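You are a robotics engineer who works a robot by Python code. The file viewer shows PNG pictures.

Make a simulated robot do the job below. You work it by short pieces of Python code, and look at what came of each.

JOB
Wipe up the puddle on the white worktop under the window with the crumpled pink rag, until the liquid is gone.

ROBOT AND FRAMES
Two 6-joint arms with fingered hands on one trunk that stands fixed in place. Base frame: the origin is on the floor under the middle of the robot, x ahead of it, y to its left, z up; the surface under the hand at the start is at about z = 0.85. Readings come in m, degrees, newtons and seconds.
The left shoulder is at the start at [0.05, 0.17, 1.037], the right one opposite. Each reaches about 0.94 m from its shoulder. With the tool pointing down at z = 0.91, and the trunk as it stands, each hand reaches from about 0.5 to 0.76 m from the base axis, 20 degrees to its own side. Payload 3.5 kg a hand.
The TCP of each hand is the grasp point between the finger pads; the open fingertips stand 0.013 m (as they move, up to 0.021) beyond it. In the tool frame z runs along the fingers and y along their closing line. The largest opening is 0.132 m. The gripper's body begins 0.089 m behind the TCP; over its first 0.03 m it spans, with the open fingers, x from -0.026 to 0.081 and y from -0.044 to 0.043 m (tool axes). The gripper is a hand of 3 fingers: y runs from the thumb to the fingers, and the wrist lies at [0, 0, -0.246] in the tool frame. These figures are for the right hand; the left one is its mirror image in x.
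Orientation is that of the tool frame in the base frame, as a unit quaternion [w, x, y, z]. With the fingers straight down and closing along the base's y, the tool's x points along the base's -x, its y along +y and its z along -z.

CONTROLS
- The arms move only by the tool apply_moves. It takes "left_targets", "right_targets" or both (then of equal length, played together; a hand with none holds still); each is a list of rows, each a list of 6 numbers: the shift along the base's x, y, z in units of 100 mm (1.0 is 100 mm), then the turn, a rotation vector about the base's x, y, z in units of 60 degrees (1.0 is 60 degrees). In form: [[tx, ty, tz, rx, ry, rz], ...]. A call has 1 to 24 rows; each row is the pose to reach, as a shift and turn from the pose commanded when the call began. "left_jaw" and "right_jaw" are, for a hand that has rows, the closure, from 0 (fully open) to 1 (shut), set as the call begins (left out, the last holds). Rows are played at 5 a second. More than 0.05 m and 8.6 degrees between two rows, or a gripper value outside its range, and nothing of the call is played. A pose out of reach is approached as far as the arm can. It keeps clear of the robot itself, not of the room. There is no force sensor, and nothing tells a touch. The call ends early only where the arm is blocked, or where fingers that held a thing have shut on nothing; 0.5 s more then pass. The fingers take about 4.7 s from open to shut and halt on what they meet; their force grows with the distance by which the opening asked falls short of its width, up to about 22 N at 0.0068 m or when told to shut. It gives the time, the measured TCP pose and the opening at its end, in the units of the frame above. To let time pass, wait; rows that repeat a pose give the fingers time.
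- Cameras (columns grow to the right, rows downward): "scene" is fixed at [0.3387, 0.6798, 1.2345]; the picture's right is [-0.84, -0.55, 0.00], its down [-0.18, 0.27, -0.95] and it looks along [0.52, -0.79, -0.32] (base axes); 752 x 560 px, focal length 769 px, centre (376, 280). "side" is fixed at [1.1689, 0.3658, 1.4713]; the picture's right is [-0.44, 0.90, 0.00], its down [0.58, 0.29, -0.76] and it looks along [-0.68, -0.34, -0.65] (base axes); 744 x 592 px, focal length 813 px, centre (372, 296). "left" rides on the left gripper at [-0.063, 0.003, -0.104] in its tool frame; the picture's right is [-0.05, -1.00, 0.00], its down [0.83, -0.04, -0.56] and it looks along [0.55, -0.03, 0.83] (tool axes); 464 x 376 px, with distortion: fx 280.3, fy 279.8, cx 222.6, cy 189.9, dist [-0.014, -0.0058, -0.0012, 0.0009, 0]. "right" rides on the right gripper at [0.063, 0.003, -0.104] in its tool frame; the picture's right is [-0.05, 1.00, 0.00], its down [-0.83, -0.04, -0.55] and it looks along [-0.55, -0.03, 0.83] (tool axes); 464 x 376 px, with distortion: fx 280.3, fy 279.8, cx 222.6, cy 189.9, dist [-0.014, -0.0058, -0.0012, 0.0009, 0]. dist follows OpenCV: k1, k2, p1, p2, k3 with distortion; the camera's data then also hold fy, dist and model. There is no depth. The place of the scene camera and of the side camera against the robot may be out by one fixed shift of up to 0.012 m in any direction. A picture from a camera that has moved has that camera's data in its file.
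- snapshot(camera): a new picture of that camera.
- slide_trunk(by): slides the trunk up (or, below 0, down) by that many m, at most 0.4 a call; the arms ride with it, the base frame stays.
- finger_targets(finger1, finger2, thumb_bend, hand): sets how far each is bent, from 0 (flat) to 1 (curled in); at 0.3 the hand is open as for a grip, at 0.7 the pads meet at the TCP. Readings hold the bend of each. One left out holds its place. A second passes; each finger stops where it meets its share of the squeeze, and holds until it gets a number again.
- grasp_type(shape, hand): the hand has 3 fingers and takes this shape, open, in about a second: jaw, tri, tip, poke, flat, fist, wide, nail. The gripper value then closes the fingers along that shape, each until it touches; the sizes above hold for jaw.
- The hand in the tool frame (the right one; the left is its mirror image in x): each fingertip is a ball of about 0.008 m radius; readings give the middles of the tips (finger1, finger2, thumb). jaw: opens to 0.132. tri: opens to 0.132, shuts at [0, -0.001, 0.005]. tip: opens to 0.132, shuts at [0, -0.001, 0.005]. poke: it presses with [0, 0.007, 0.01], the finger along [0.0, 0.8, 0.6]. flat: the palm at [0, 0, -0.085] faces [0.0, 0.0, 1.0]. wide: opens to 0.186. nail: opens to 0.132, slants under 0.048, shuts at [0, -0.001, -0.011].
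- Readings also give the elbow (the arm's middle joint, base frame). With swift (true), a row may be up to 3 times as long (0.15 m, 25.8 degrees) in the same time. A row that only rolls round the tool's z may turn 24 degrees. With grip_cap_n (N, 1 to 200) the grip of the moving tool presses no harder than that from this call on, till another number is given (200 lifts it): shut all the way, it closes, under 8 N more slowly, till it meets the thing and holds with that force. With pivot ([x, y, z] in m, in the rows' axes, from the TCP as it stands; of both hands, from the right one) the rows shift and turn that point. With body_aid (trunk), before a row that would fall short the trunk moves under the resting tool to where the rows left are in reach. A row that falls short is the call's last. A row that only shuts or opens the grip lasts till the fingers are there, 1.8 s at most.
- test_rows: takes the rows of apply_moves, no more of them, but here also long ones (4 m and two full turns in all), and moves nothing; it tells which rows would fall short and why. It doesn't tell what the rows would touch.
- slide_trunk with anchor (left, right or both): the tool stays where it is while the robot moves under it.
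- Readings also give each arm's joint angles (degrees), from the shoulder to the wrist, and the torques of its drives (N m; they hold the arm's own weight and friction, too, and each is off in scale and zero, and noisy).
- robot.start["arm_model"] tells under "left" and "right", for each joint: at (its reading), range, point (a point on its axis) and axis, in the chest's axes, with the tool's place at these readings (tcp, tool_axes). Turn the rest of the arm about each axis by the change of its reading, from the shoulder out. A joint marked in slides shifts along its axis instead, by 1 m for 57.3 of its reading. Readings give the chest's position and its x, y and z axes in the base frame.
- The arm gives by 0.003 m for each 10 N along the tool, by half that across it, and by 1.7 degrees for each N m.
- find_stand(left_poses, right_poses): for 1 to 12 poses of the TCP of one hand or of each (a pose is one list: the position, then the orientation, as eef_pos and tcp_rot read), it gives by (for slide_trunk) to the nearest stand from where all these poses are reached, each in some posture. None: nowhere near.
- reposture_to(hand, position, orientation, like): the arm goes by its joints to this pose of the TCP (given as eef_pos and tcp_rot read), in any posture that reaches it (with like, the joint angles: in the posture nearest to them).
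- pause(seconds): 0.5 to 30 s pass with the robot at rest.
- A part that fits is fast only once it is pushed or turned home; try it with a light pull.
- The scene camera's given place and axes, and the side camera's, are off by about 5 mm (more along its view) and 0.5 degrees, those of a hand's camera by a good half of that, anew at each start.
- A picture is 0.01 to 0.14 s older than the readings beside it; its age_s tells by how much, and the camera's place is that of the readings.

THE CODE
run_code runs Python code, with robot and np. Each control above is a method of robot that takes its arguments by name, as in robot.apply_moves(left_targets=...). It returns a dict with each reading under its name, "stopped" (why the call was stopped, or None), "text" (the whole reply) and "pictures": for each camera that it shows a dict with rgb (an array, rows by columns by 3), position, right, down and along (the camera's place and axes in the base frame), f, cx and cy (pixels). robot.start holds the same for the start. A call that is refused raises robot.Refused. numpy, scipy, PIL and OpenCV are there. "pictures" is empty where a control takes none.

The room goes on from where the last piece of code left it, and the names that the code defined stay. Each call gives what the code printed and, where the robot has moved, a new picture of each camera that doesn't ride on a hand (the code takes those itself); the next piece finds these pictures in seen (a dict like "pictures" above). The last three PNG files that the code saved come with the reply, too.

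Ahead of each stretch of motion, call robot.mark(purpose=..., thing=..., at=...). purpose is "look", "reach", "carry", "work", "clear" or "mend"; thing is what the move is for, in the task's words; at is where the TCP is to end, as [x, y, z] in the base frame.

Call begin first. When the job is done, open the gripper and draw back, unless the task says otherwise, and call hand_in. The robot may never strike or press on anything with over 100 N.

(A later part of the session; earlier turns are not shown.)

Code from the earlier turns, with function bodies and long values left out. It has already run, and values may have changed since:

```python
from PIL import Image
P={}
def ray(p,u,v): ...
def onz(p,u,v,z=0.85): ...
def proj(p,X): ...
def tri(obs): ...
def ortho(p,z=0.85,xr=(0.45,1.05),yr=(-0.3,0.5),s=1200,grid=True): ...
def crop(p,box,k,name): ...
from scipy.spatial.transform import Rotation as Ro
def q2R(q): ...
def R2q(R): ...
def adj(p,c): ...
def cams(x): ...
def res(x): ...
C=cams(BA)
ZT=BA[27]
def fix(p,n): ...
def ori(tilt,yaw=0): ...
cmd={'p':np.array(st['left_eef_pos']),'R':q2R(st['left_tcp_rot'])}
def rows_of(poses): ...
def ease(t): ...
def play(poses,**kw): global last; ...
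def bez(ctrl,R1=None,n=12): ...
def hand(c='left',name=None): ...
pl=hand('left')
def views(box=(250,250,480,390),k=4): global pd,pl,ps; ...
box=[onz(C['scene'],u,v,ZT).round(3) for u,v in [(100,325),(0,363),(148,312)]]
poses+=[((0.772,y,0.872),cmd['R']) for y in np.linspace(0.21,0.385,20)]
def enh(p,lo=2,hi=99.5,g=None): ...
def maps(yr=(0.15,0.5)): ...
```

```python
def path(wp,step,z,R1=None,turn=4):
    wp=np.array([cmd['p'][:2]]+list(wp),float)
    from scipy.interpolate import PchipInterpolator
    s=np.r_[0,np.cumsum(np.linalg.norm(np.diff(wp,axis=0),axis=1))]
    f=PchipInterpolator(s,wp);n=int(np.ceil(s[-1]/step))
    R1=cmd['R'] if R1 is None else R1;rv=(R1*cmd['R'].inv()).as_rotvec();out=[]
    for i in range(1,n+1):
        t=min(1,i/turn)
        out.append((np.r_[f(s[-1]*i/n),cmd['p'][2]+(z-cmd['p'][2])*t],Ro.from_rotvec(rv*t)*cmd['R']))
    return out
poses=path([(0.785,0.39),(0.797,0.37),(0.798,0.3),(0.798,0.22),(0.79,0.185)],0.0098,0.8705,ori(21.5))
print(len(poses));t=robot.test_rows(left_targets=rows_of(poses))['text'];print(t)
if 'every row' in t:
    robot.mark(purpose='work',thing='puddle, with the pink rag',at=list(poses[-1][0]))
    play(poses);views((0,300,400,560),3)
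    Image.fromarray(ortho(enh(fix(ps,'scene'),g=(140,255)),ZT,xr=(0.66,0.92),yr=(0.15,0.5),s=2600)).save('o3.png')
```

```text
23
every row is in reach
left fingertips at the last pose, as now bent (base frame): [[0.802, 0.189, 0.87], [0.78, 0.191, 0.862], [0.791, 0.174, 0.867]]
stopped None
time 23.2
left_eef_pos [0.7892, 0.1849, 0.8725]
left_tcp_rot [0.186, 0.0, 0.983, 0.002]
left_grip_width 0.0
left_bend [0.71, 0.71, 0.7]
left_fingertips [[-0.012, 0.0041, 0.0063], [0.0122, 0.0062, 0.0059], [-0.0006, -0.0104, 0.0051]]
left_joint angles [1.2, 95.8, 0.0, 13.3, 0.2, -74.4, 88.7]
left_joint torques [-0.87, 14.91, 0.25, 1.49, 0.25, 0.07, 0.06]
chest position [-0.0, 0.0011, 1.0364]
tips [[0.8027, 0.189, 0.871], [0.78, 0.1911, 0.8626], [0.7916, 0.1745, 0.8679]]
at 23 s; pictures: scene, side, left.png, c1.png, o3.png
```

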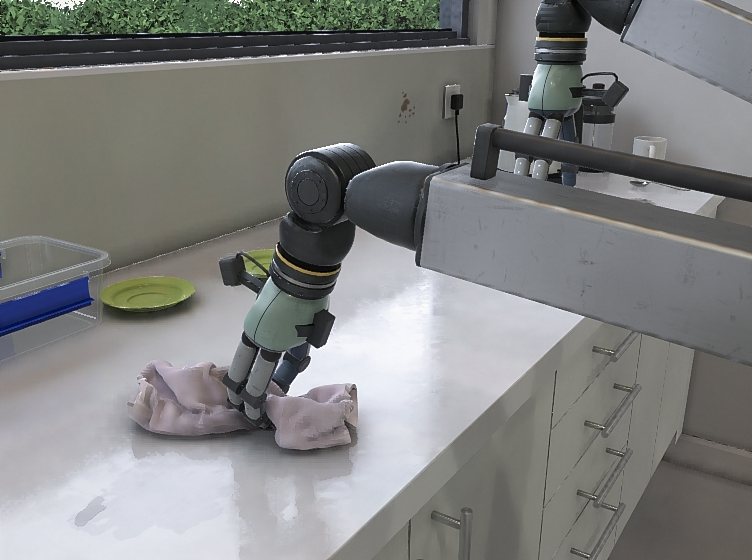

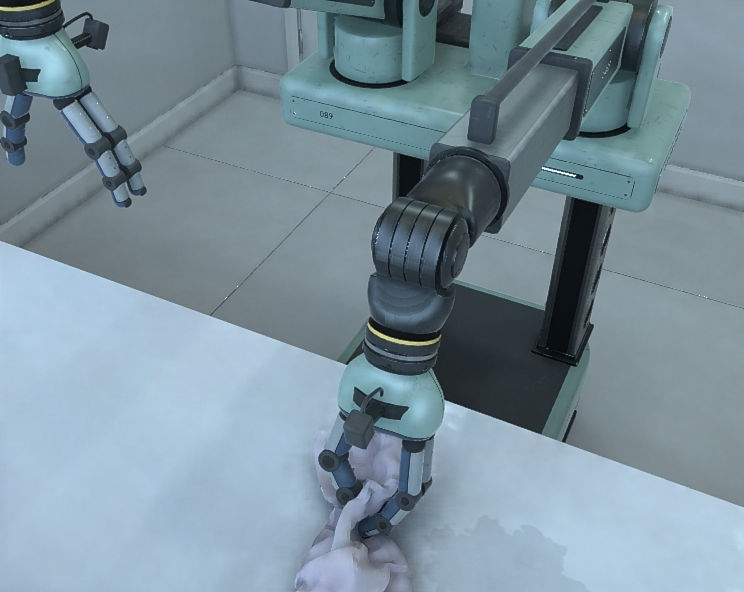

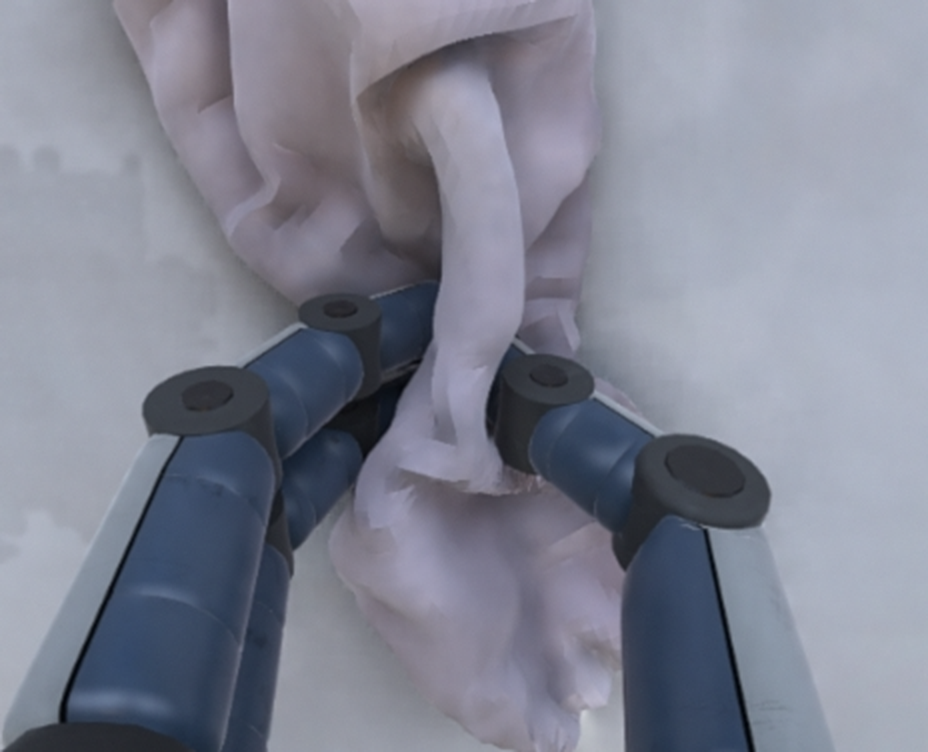

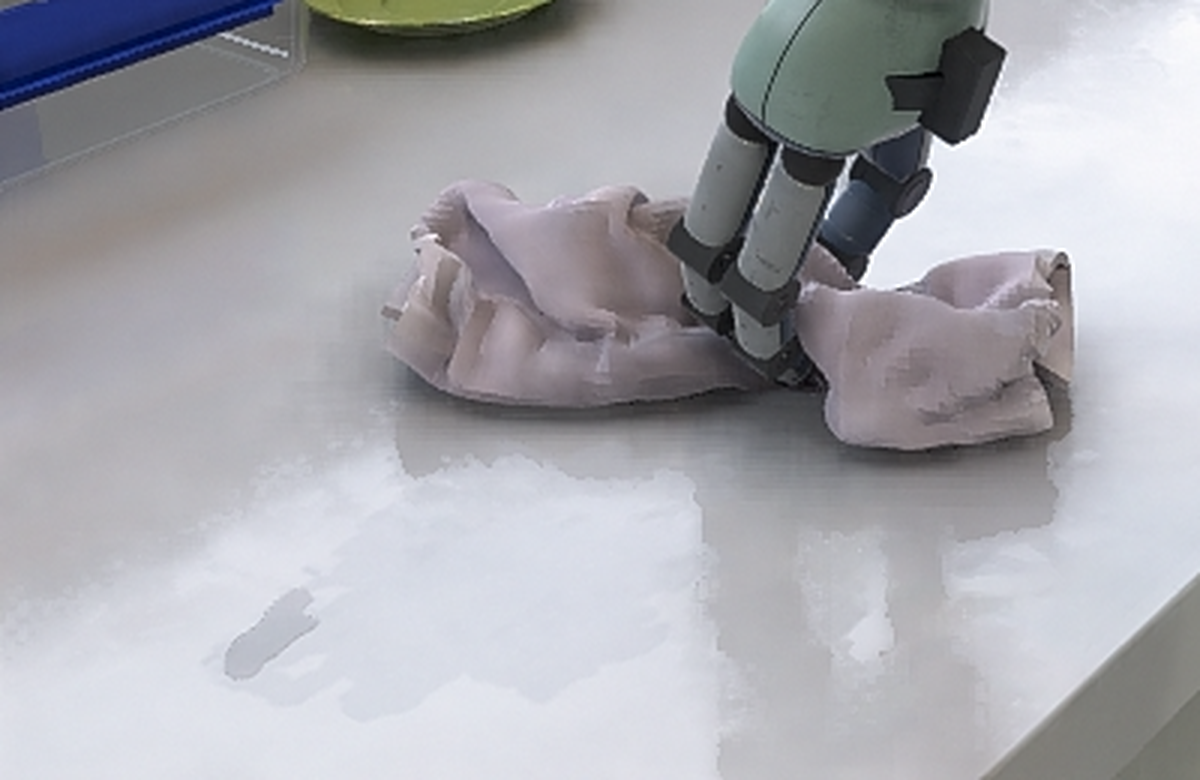

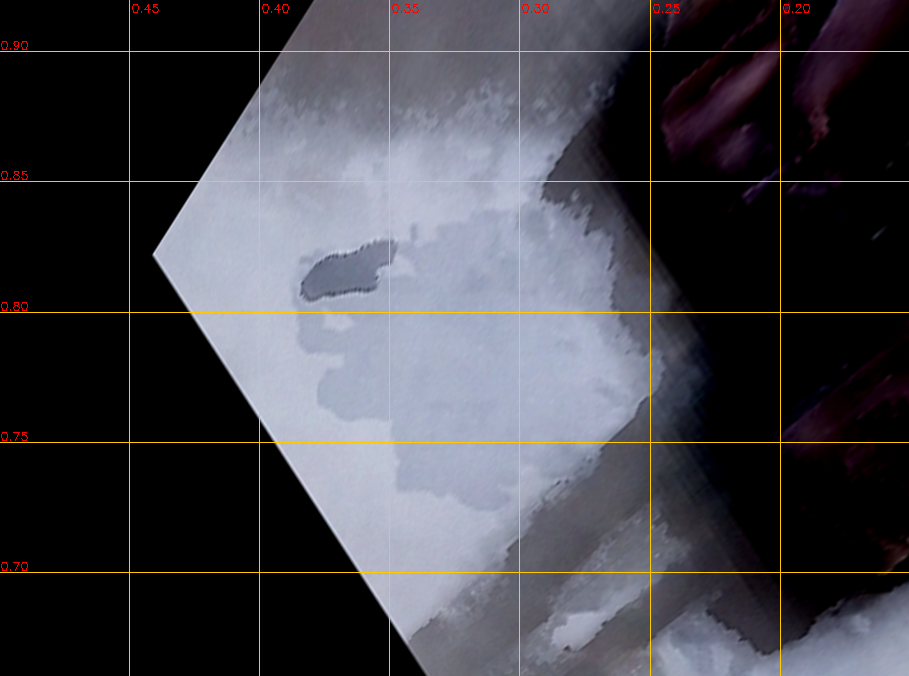

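```python
poses=path([(0.765,0.19),(0.748,0.22),(0.745,0.28),(0.745,0.37),(0.75,0.412)],0.0112,0.871,ori(20))
print(len(poses))
robot.mark(purpose='work',thing='puddle, with the pink rag',at=list(poses[-1][0]))
play(poses);views((0,300,400,560),3)
Image.fromarray(ortho(enh(pl,g=(80,210)),ZT,xr=(0.66,0.92),yr=(0.2,0.55),s=2600)).save('o3.png')
```

```text
23
stopped None
time 28.3
left_eef_pos [0.7483, 0.4113, 0.8723]
left_tcp_rot [0.172, 0.001, 0.985, -0.001]
left_grip_width 0.0
left_bend [0.71, 0.71, 0.7]
left_fingertips [[-0.012, 0.0041, 0.0063], [0.0122, 0.0062, 0.0059], [-0.0006, -0.0104, 0.0051]]
left_joint angles [21.6, 95.9, 0.0, 14.0, 7.6, -77.4, 67.9]
left_joint torques [0.99, 15.14, 0.9, 1.85, -0.13, 0.41, -0.01]
chest position [-0.0001, 0.0012, 1.0364]
tips [[0.7617, 0.4154, 0.8704], [0.7388, 0.4175, 0.8626], [0.7506, 0.4009, 0.8677]]
at 28 s; pictures: scene, side, left.png, c1.png, o3.png
```

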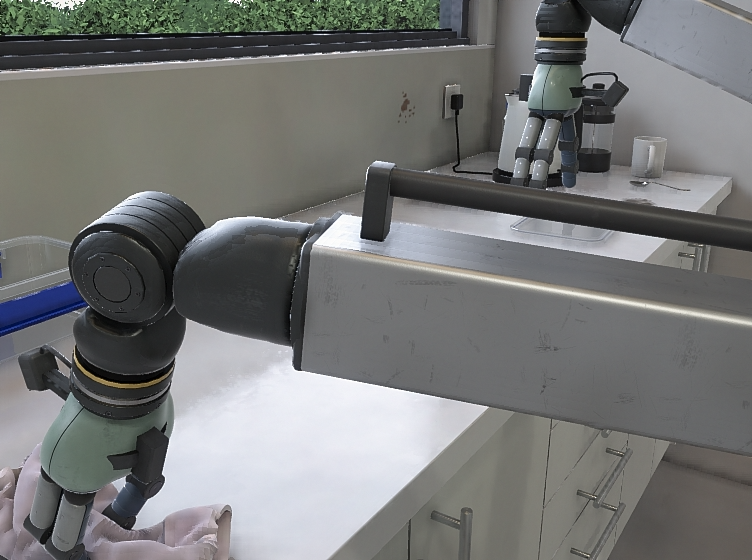

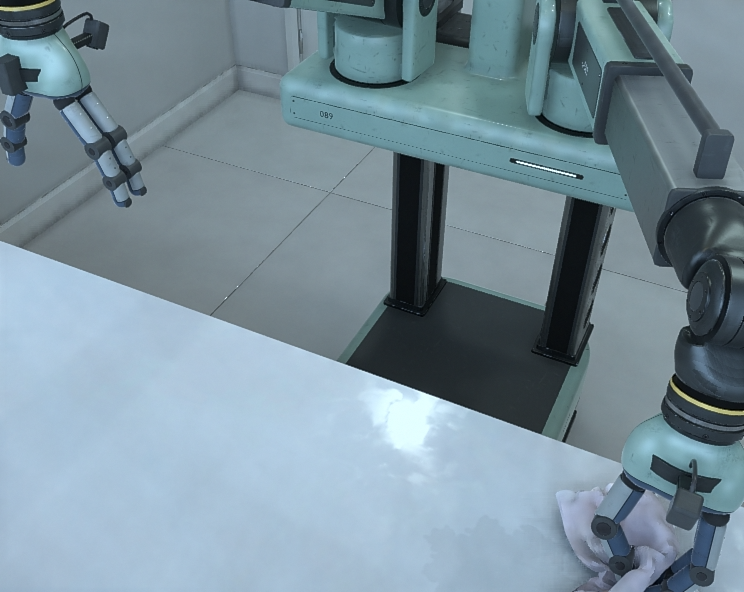

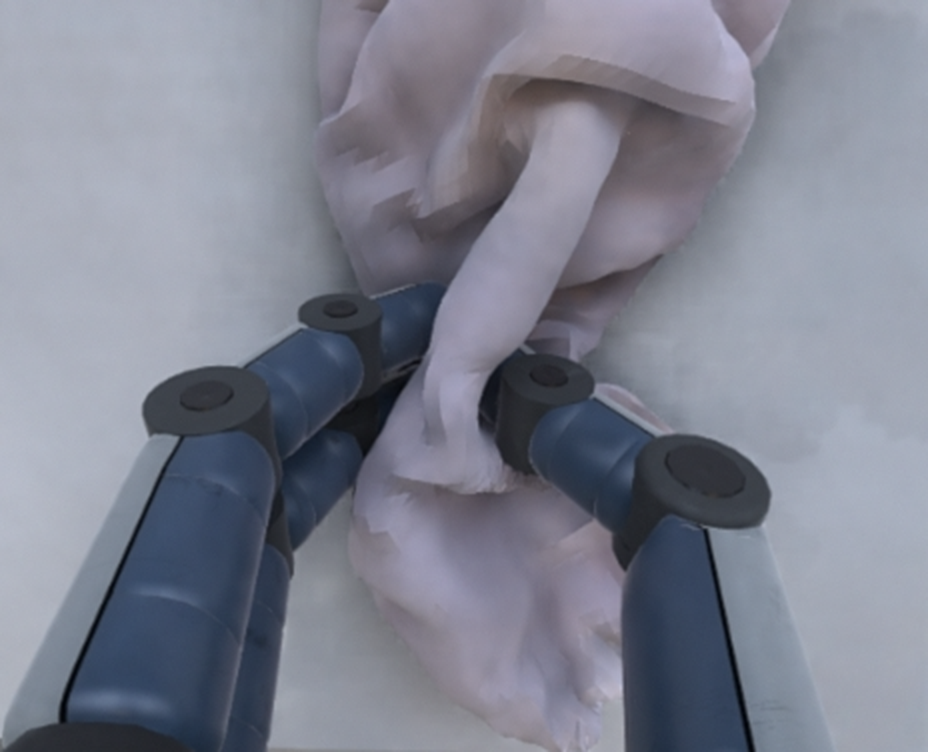

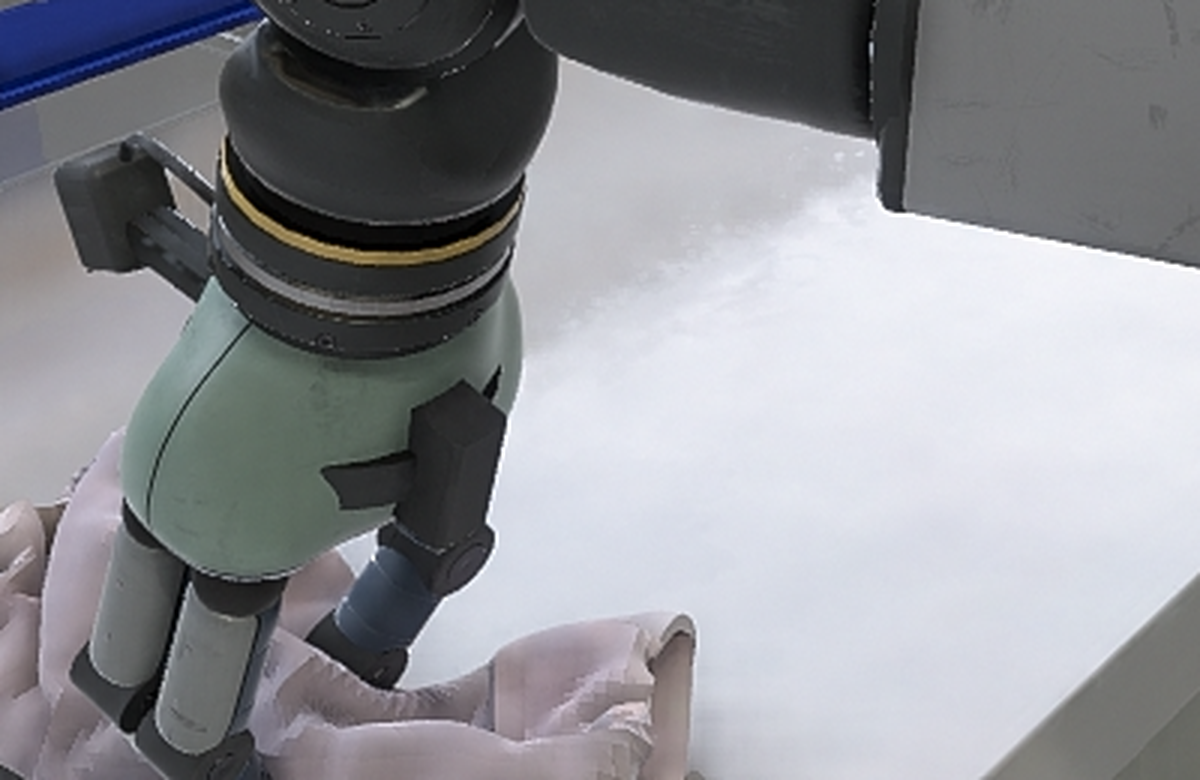

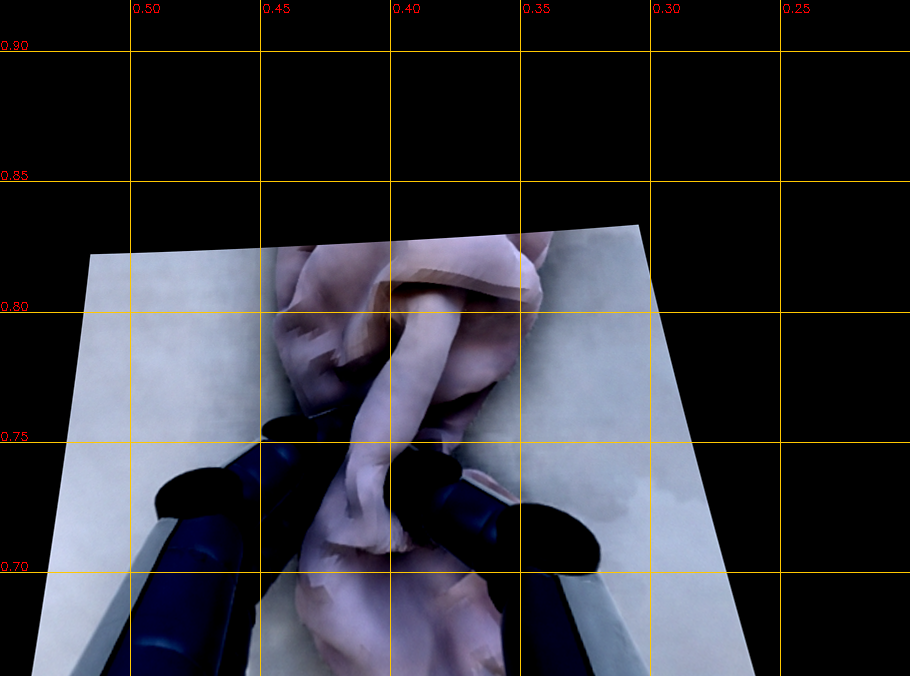

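```python
poses=path([(0.76,0.408),(0.766,0.39),(0.768,0.3),(0.772,0.22),(0.778,0.17)],0.011,0.871)
print(len(poses))
robot.mark(purpose='work',thing='puddle, with the pink rag',at=list(poses[-1][0]))
play(poses);views((0,300,400,560),3)
Image.fromarray(ortho(enh(fix(ps,'scene'),g=(140,255)),ZT,xr=(0.66,0.92),yr=(0.15,0.5),s=2600)).save('o3.png')
```

```text
23
stopped None
time 33.5
left_eef_pos [0.776, 0.1717, 0.8726]
left_tcp_rot [0.174, 0.001, 0.985, -0.001]
left_grip_width 0.0
left_bend [0.71, 0.71, 0.7]
left_fingertips [[-0.012, 0.0041, 0.0063], [0.0122, 0.0062, 0.0059], [-0.0006, -0.0104, 0.0051]]
left_joint angles [0.1, 96.0, 0.0, 12.9, 0.1, -76.0, 89.8]
left_joint torques [-0.91, 13.62, 0.69, 1.98, 0.37, 0.18, 0.11]
chest position [-0.0002, 0.0011, 1.0364]
tips [[0.7894, 0.1758, 0.8708], [0.7666, 0.1779, 0.8629], [0.7783, 0.1613, 0.868]]
at 33 s; pictures: scene, side, left.png, c1.png, o3.png
```

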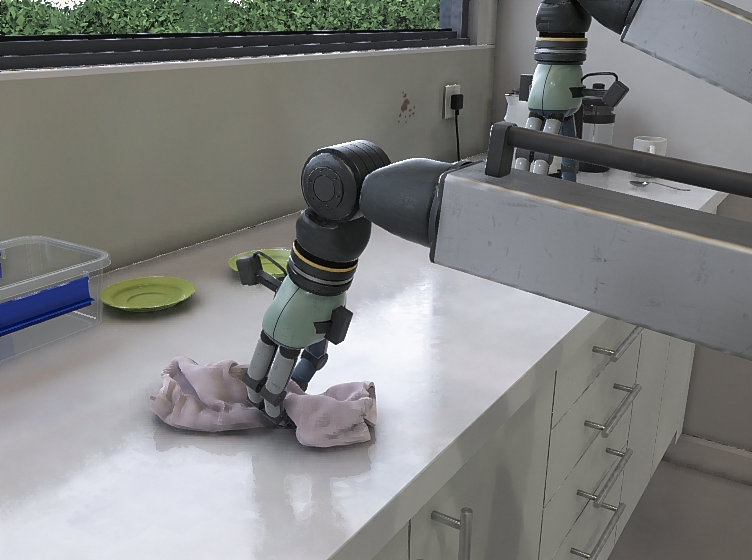

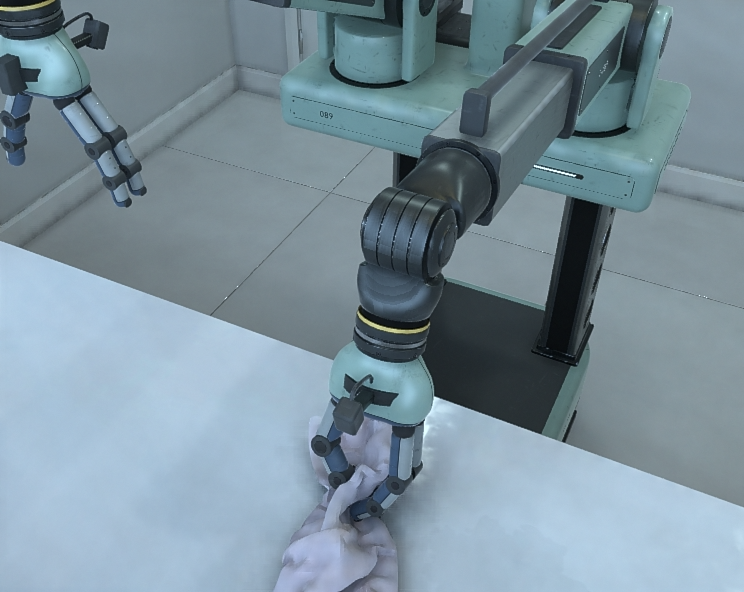

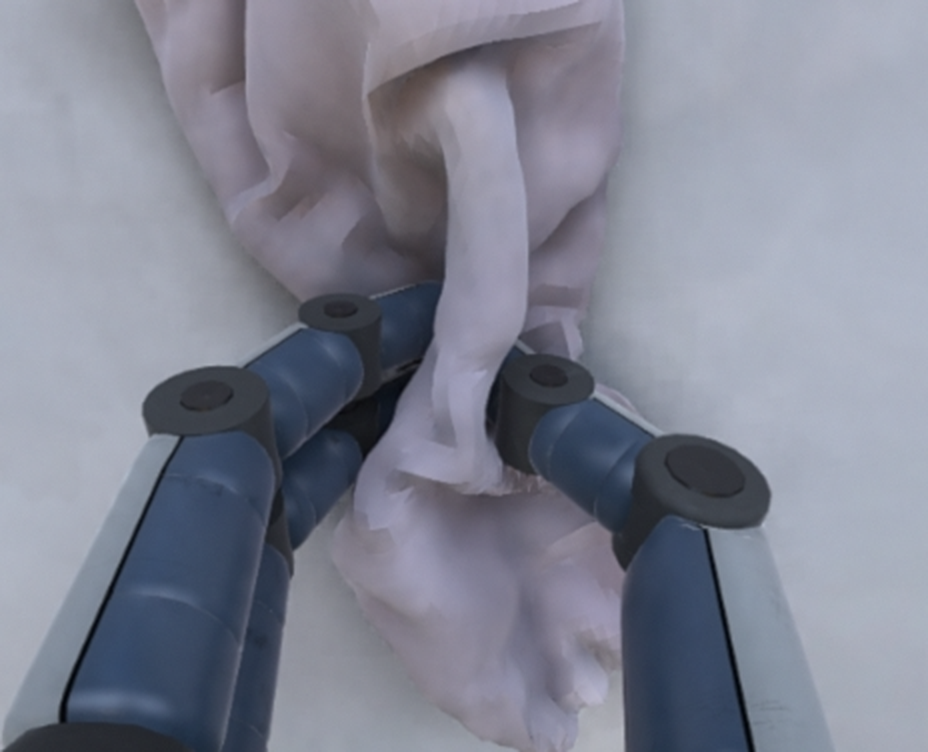

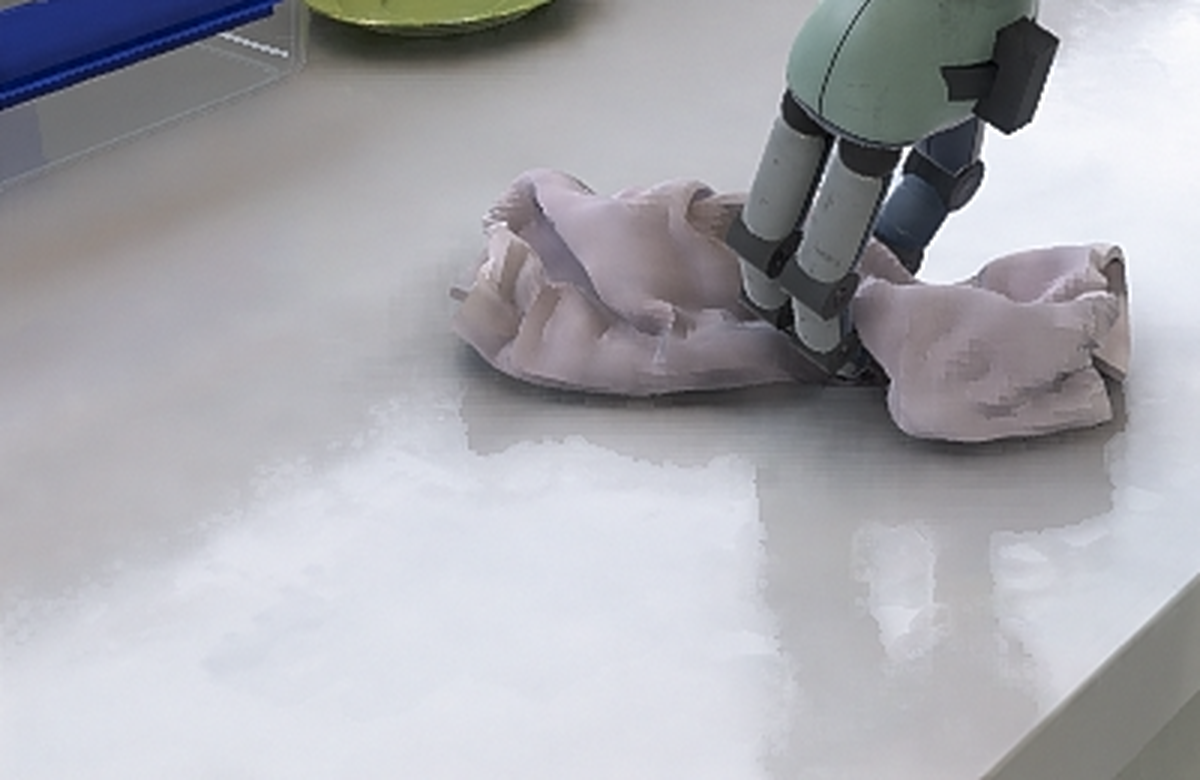

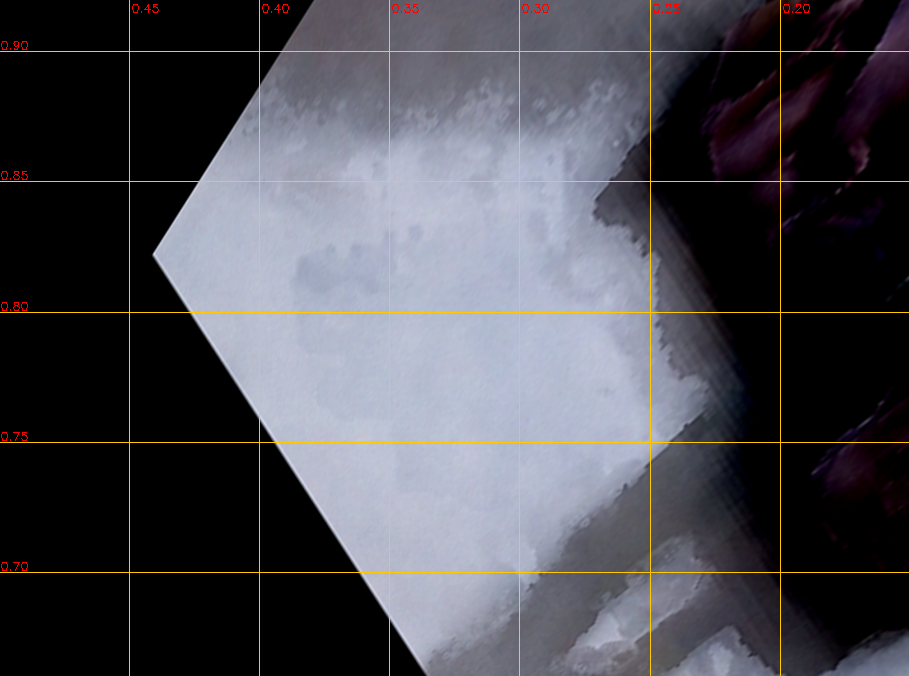

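```python
def contrast(p):
    im=ortho(fix(p,'scene'),ZT,xr=(0.66,0.92),yr=(0.15,0.5),s=2600,grid=False).astype(float).mean(2)
    return im[262:285,305:345].mean()/im[262:285,255:285].mean()
print(contrast(P['scene']),contrast(ps))
robot.mark(purpose='carry',thing='crumpled pink rag',at=[0.796,-0.026,0.875])
play(bez([(0.78,0.165,0.975),(0.79,-0.026,0.975),(0.796,-0.026,0.875)],n=16))
views((0,280,480,560),2);print(contrast(ps))
Image.fromarray(ortho(enh(fix(ps,'scene'),g=(140,255)),ZT,xr=(0.62,0.98),yr=(0.0,0.5),s=2000)).save('o3.png')
```

```text
1.0005216017085807 0.9665762040056779
stopped None
time 37.0
left_eef_pos [0.7956, -0.0249, 0.8765]
left_tcp_rot [0.174, 0.001, 0.985, -0.001]
left_grip_width 0.0
left_bend [0.71, 0.71, 0.7]
left_fingertips [[-0.012, 0.0041, 0.0063], [0.0122, 0.0062, 0.0059], [-0.0006, -0.0104, 0.0051]]
left_joint angles [-16.4, 96.0, 0.0, 15.6, -5.5, -76.7, 106.7]
left_joint torques [-0.25, 15.23, 0.67, 1.75, -0.07, 0.33, 0.06]
chest position [-0.0001, 0.0008, 1.0364]
tips [[0.809, -0.0208, 0.8747], [0.7862, -0.0187, 0.8668], [0.7979, -0.0353, 0.8719]]
0.9750488354779939
at 37 s; pictures: scene, side, left.png, c1.png, o3.png
```

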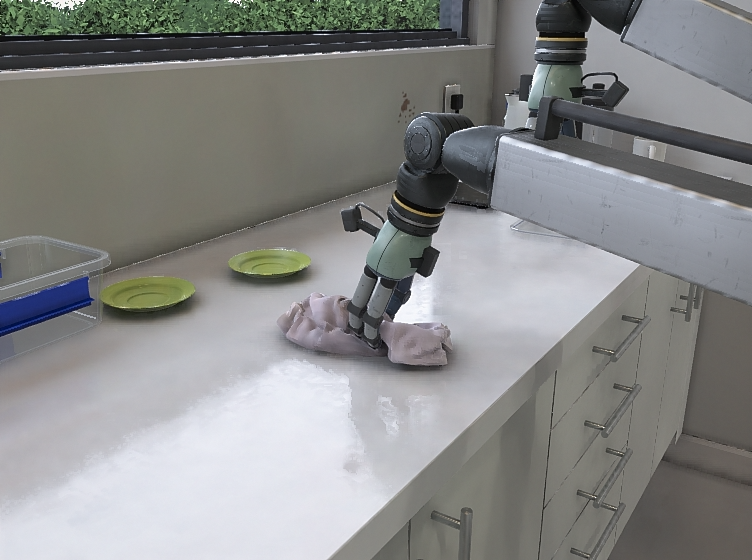

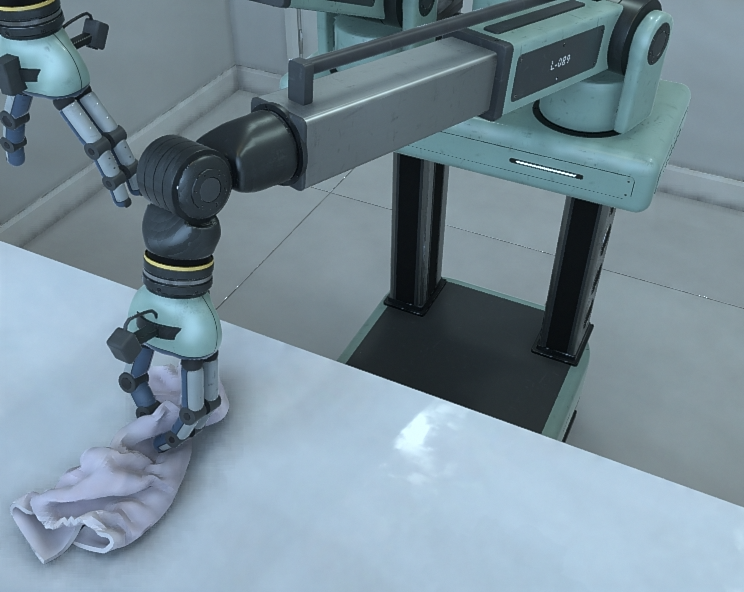

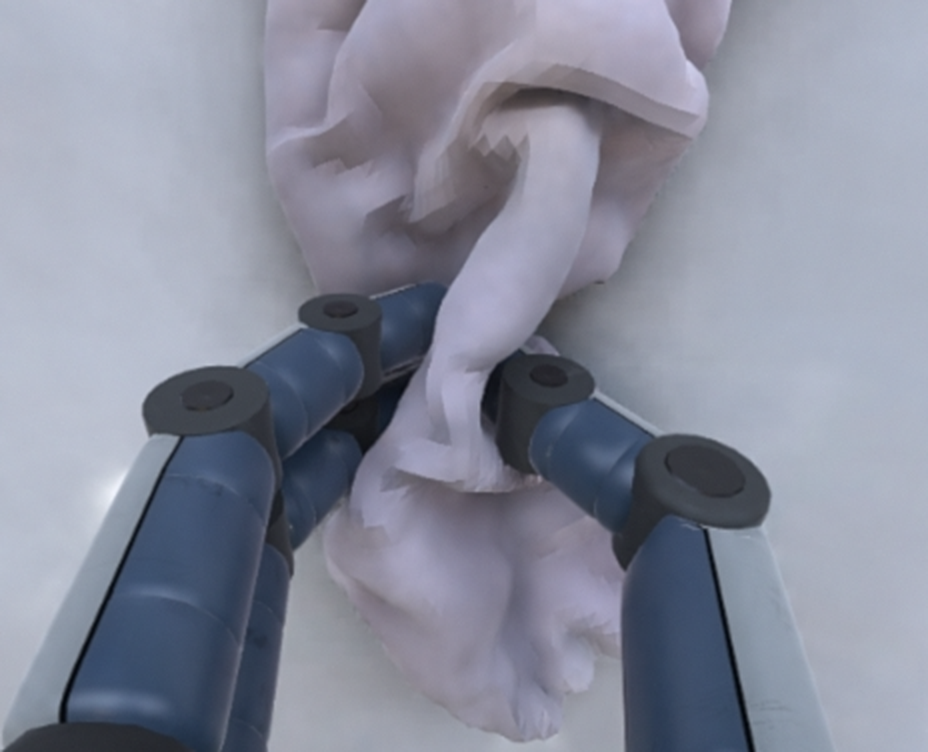

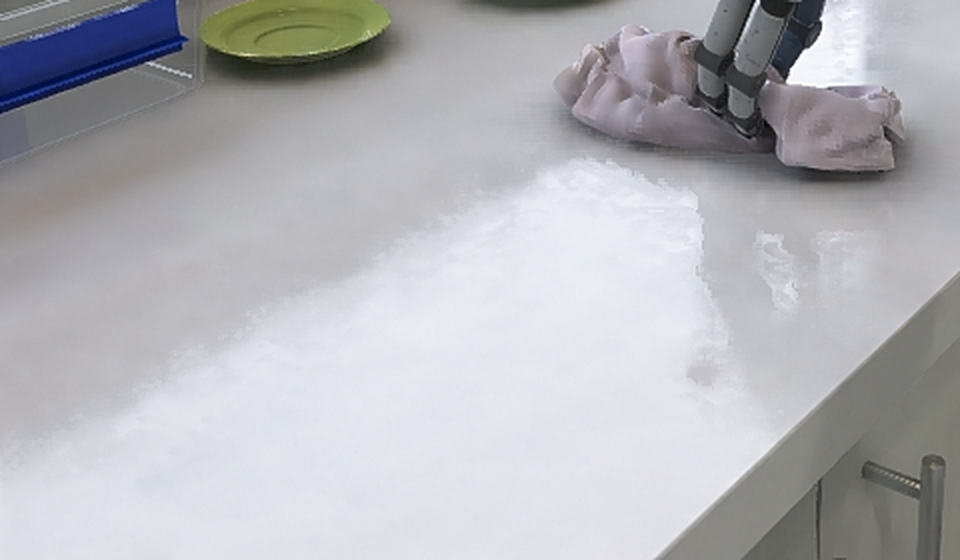

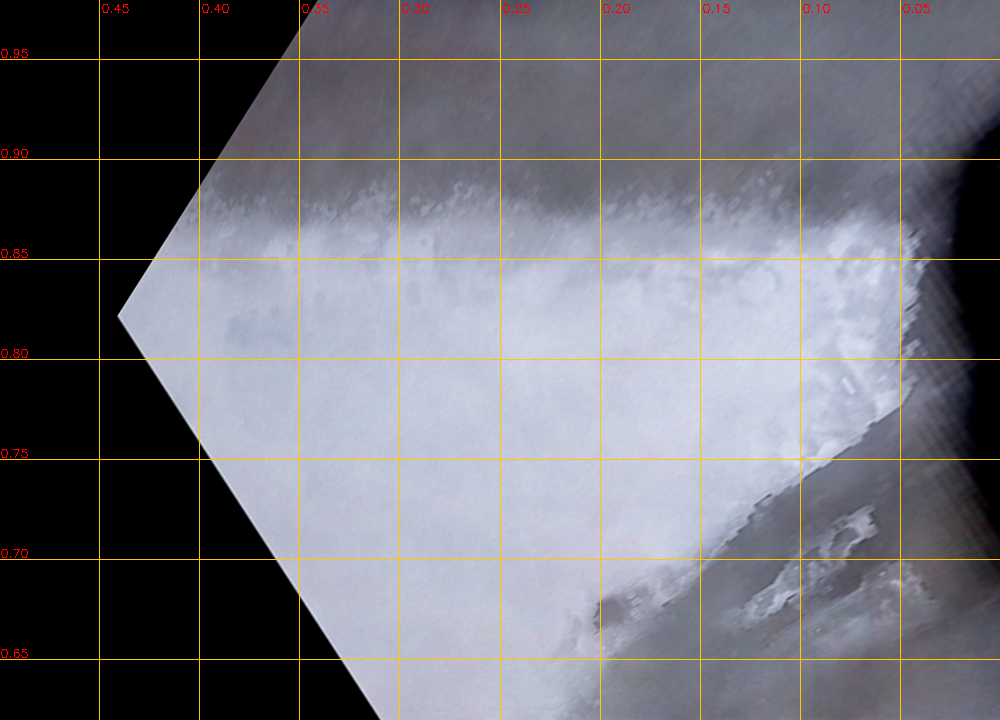

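```python
robot.mark(purpose='clear',thing='crumpled pink rag',at=[0.72,0.06,1.02])
p0=cmd['p'].copy()
poses=[(p0+[0,0.0005*(i+1),0.0005*(i+1)],cmd['R']) for i in range(9)]
cmd['p']=poses[-1][0];poses+=bez([(0.785,-0.021,0.95),(0.765,-0.01,1.0),(0.72,0.06,1.02)],ori(15),n=15);cmd['p']=p0
play(poses,left_jaw=0.0)
views((0,280,480,560),2);print(contrast(ps))
a=ortho(C['side'],ZT+0.015,xr=(0.62,1.0),yr=(-0.2,0.45),s=1400);b=ortho(fix(pd,'side'),ZT+0.015,xr=(0.62,1.0),yr=(-0.2,0.45),s=1400)
Image.fromarray(np.vstack([a,b])).save('o2.png')
Image.fromarray(ortho(enh(fix(ps,'scene'),g=(140,255)),ZT,xr=(0.62,0.98),yr=(0.0,0.5),s=2000)).save('o3.png')
```

```text
stopped None
time 42.9
left_eef_pos [0.7202, 0.0614, 1.0214]
left_tcp_rot [0.133, 0.001, 0.991, 0.001]
left_grip_width 0.1306
left_bend [0.3, 0.3, 0.3]
left_fingertips [[-0.0116, 0.0736, 0.0054], [0.0115, 0.0737, 0.0048], [0.0009, -0.0747, 0.0036]]
left_joint angles [-10.3, 109.9, 0.0, 13.4, -2.8, -95.0, 99.6]
left_joint torques [0.52, 15.34, 0.55, 6.48, -0.1, 0.17, -0.02]
chest position [-0.0, 0.0009, 1.0364]
tips [[0.7329, 0.135, 1.0194], [0.7105, 0.1351, 1.0139], [0.7202, -0.0133, 1.0175]]
0.9828145011492694
at 43 s; pictures: scene, side, c1.png, o2.png, o3.png
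```

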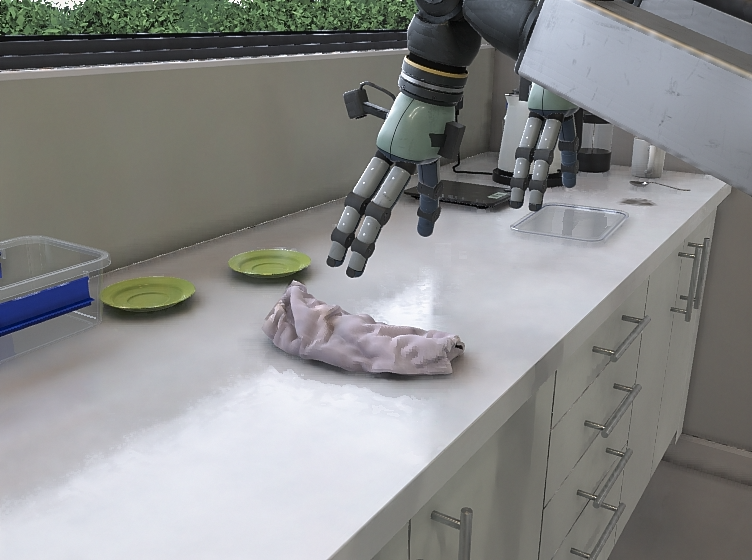

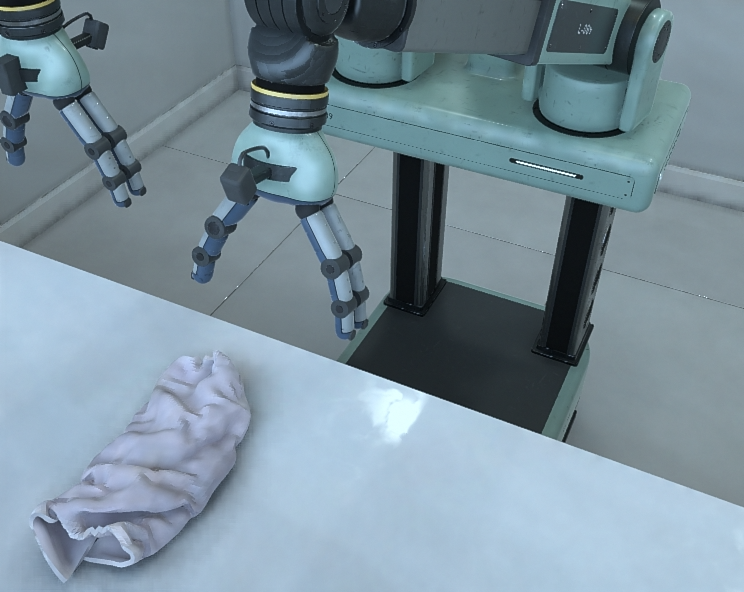

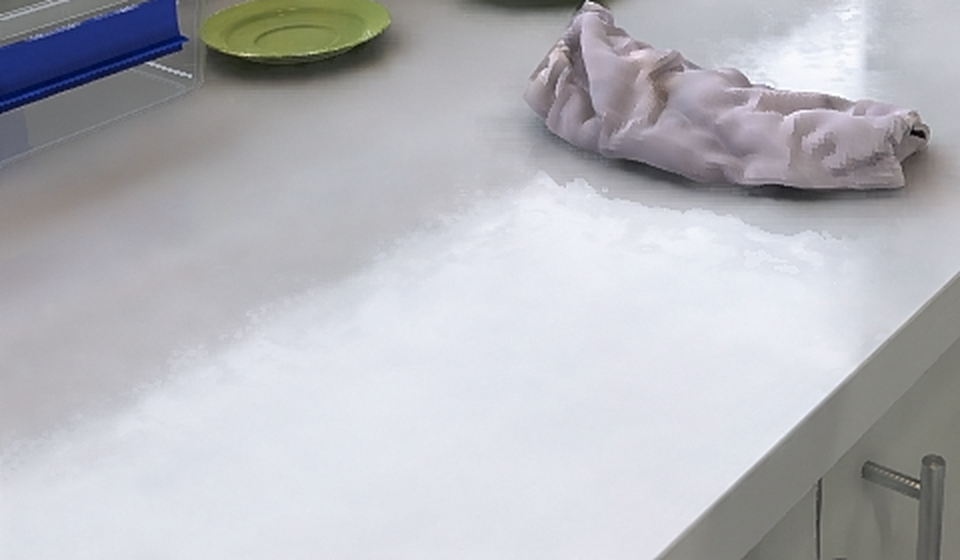

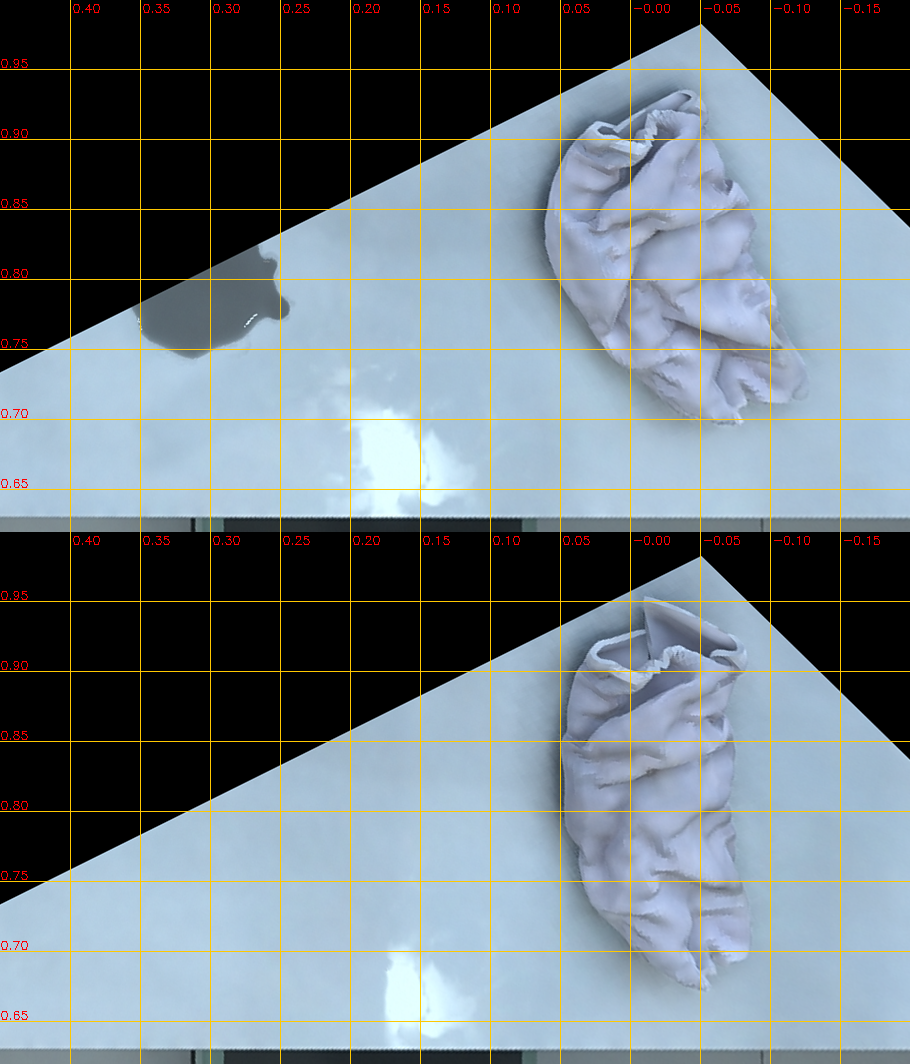

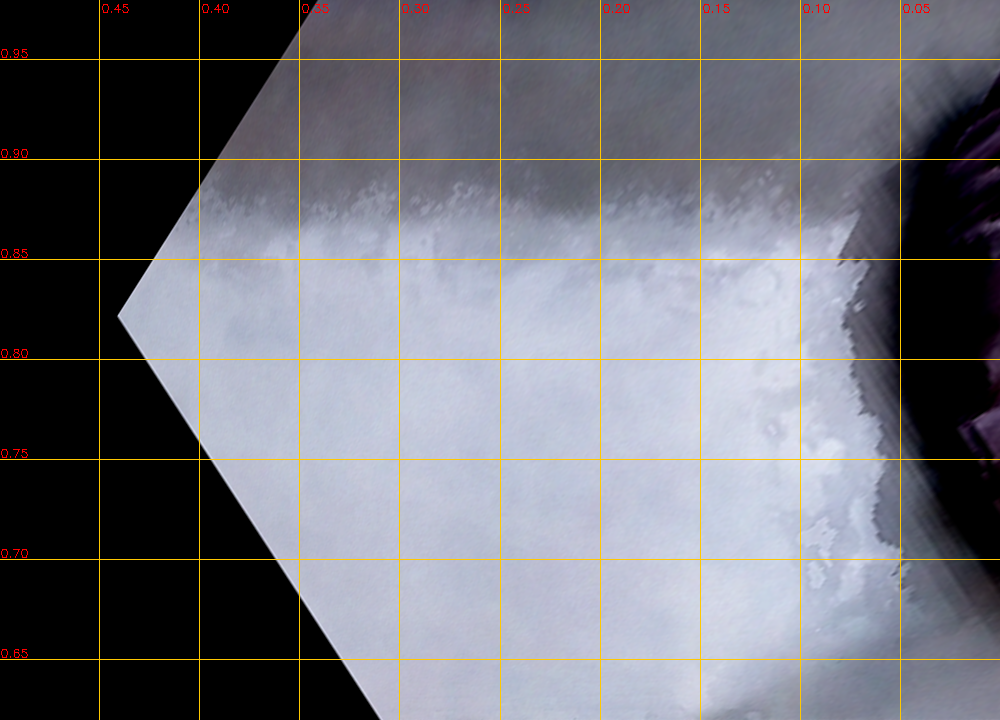

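Request:
hand_in()

```text
Handed in.
```

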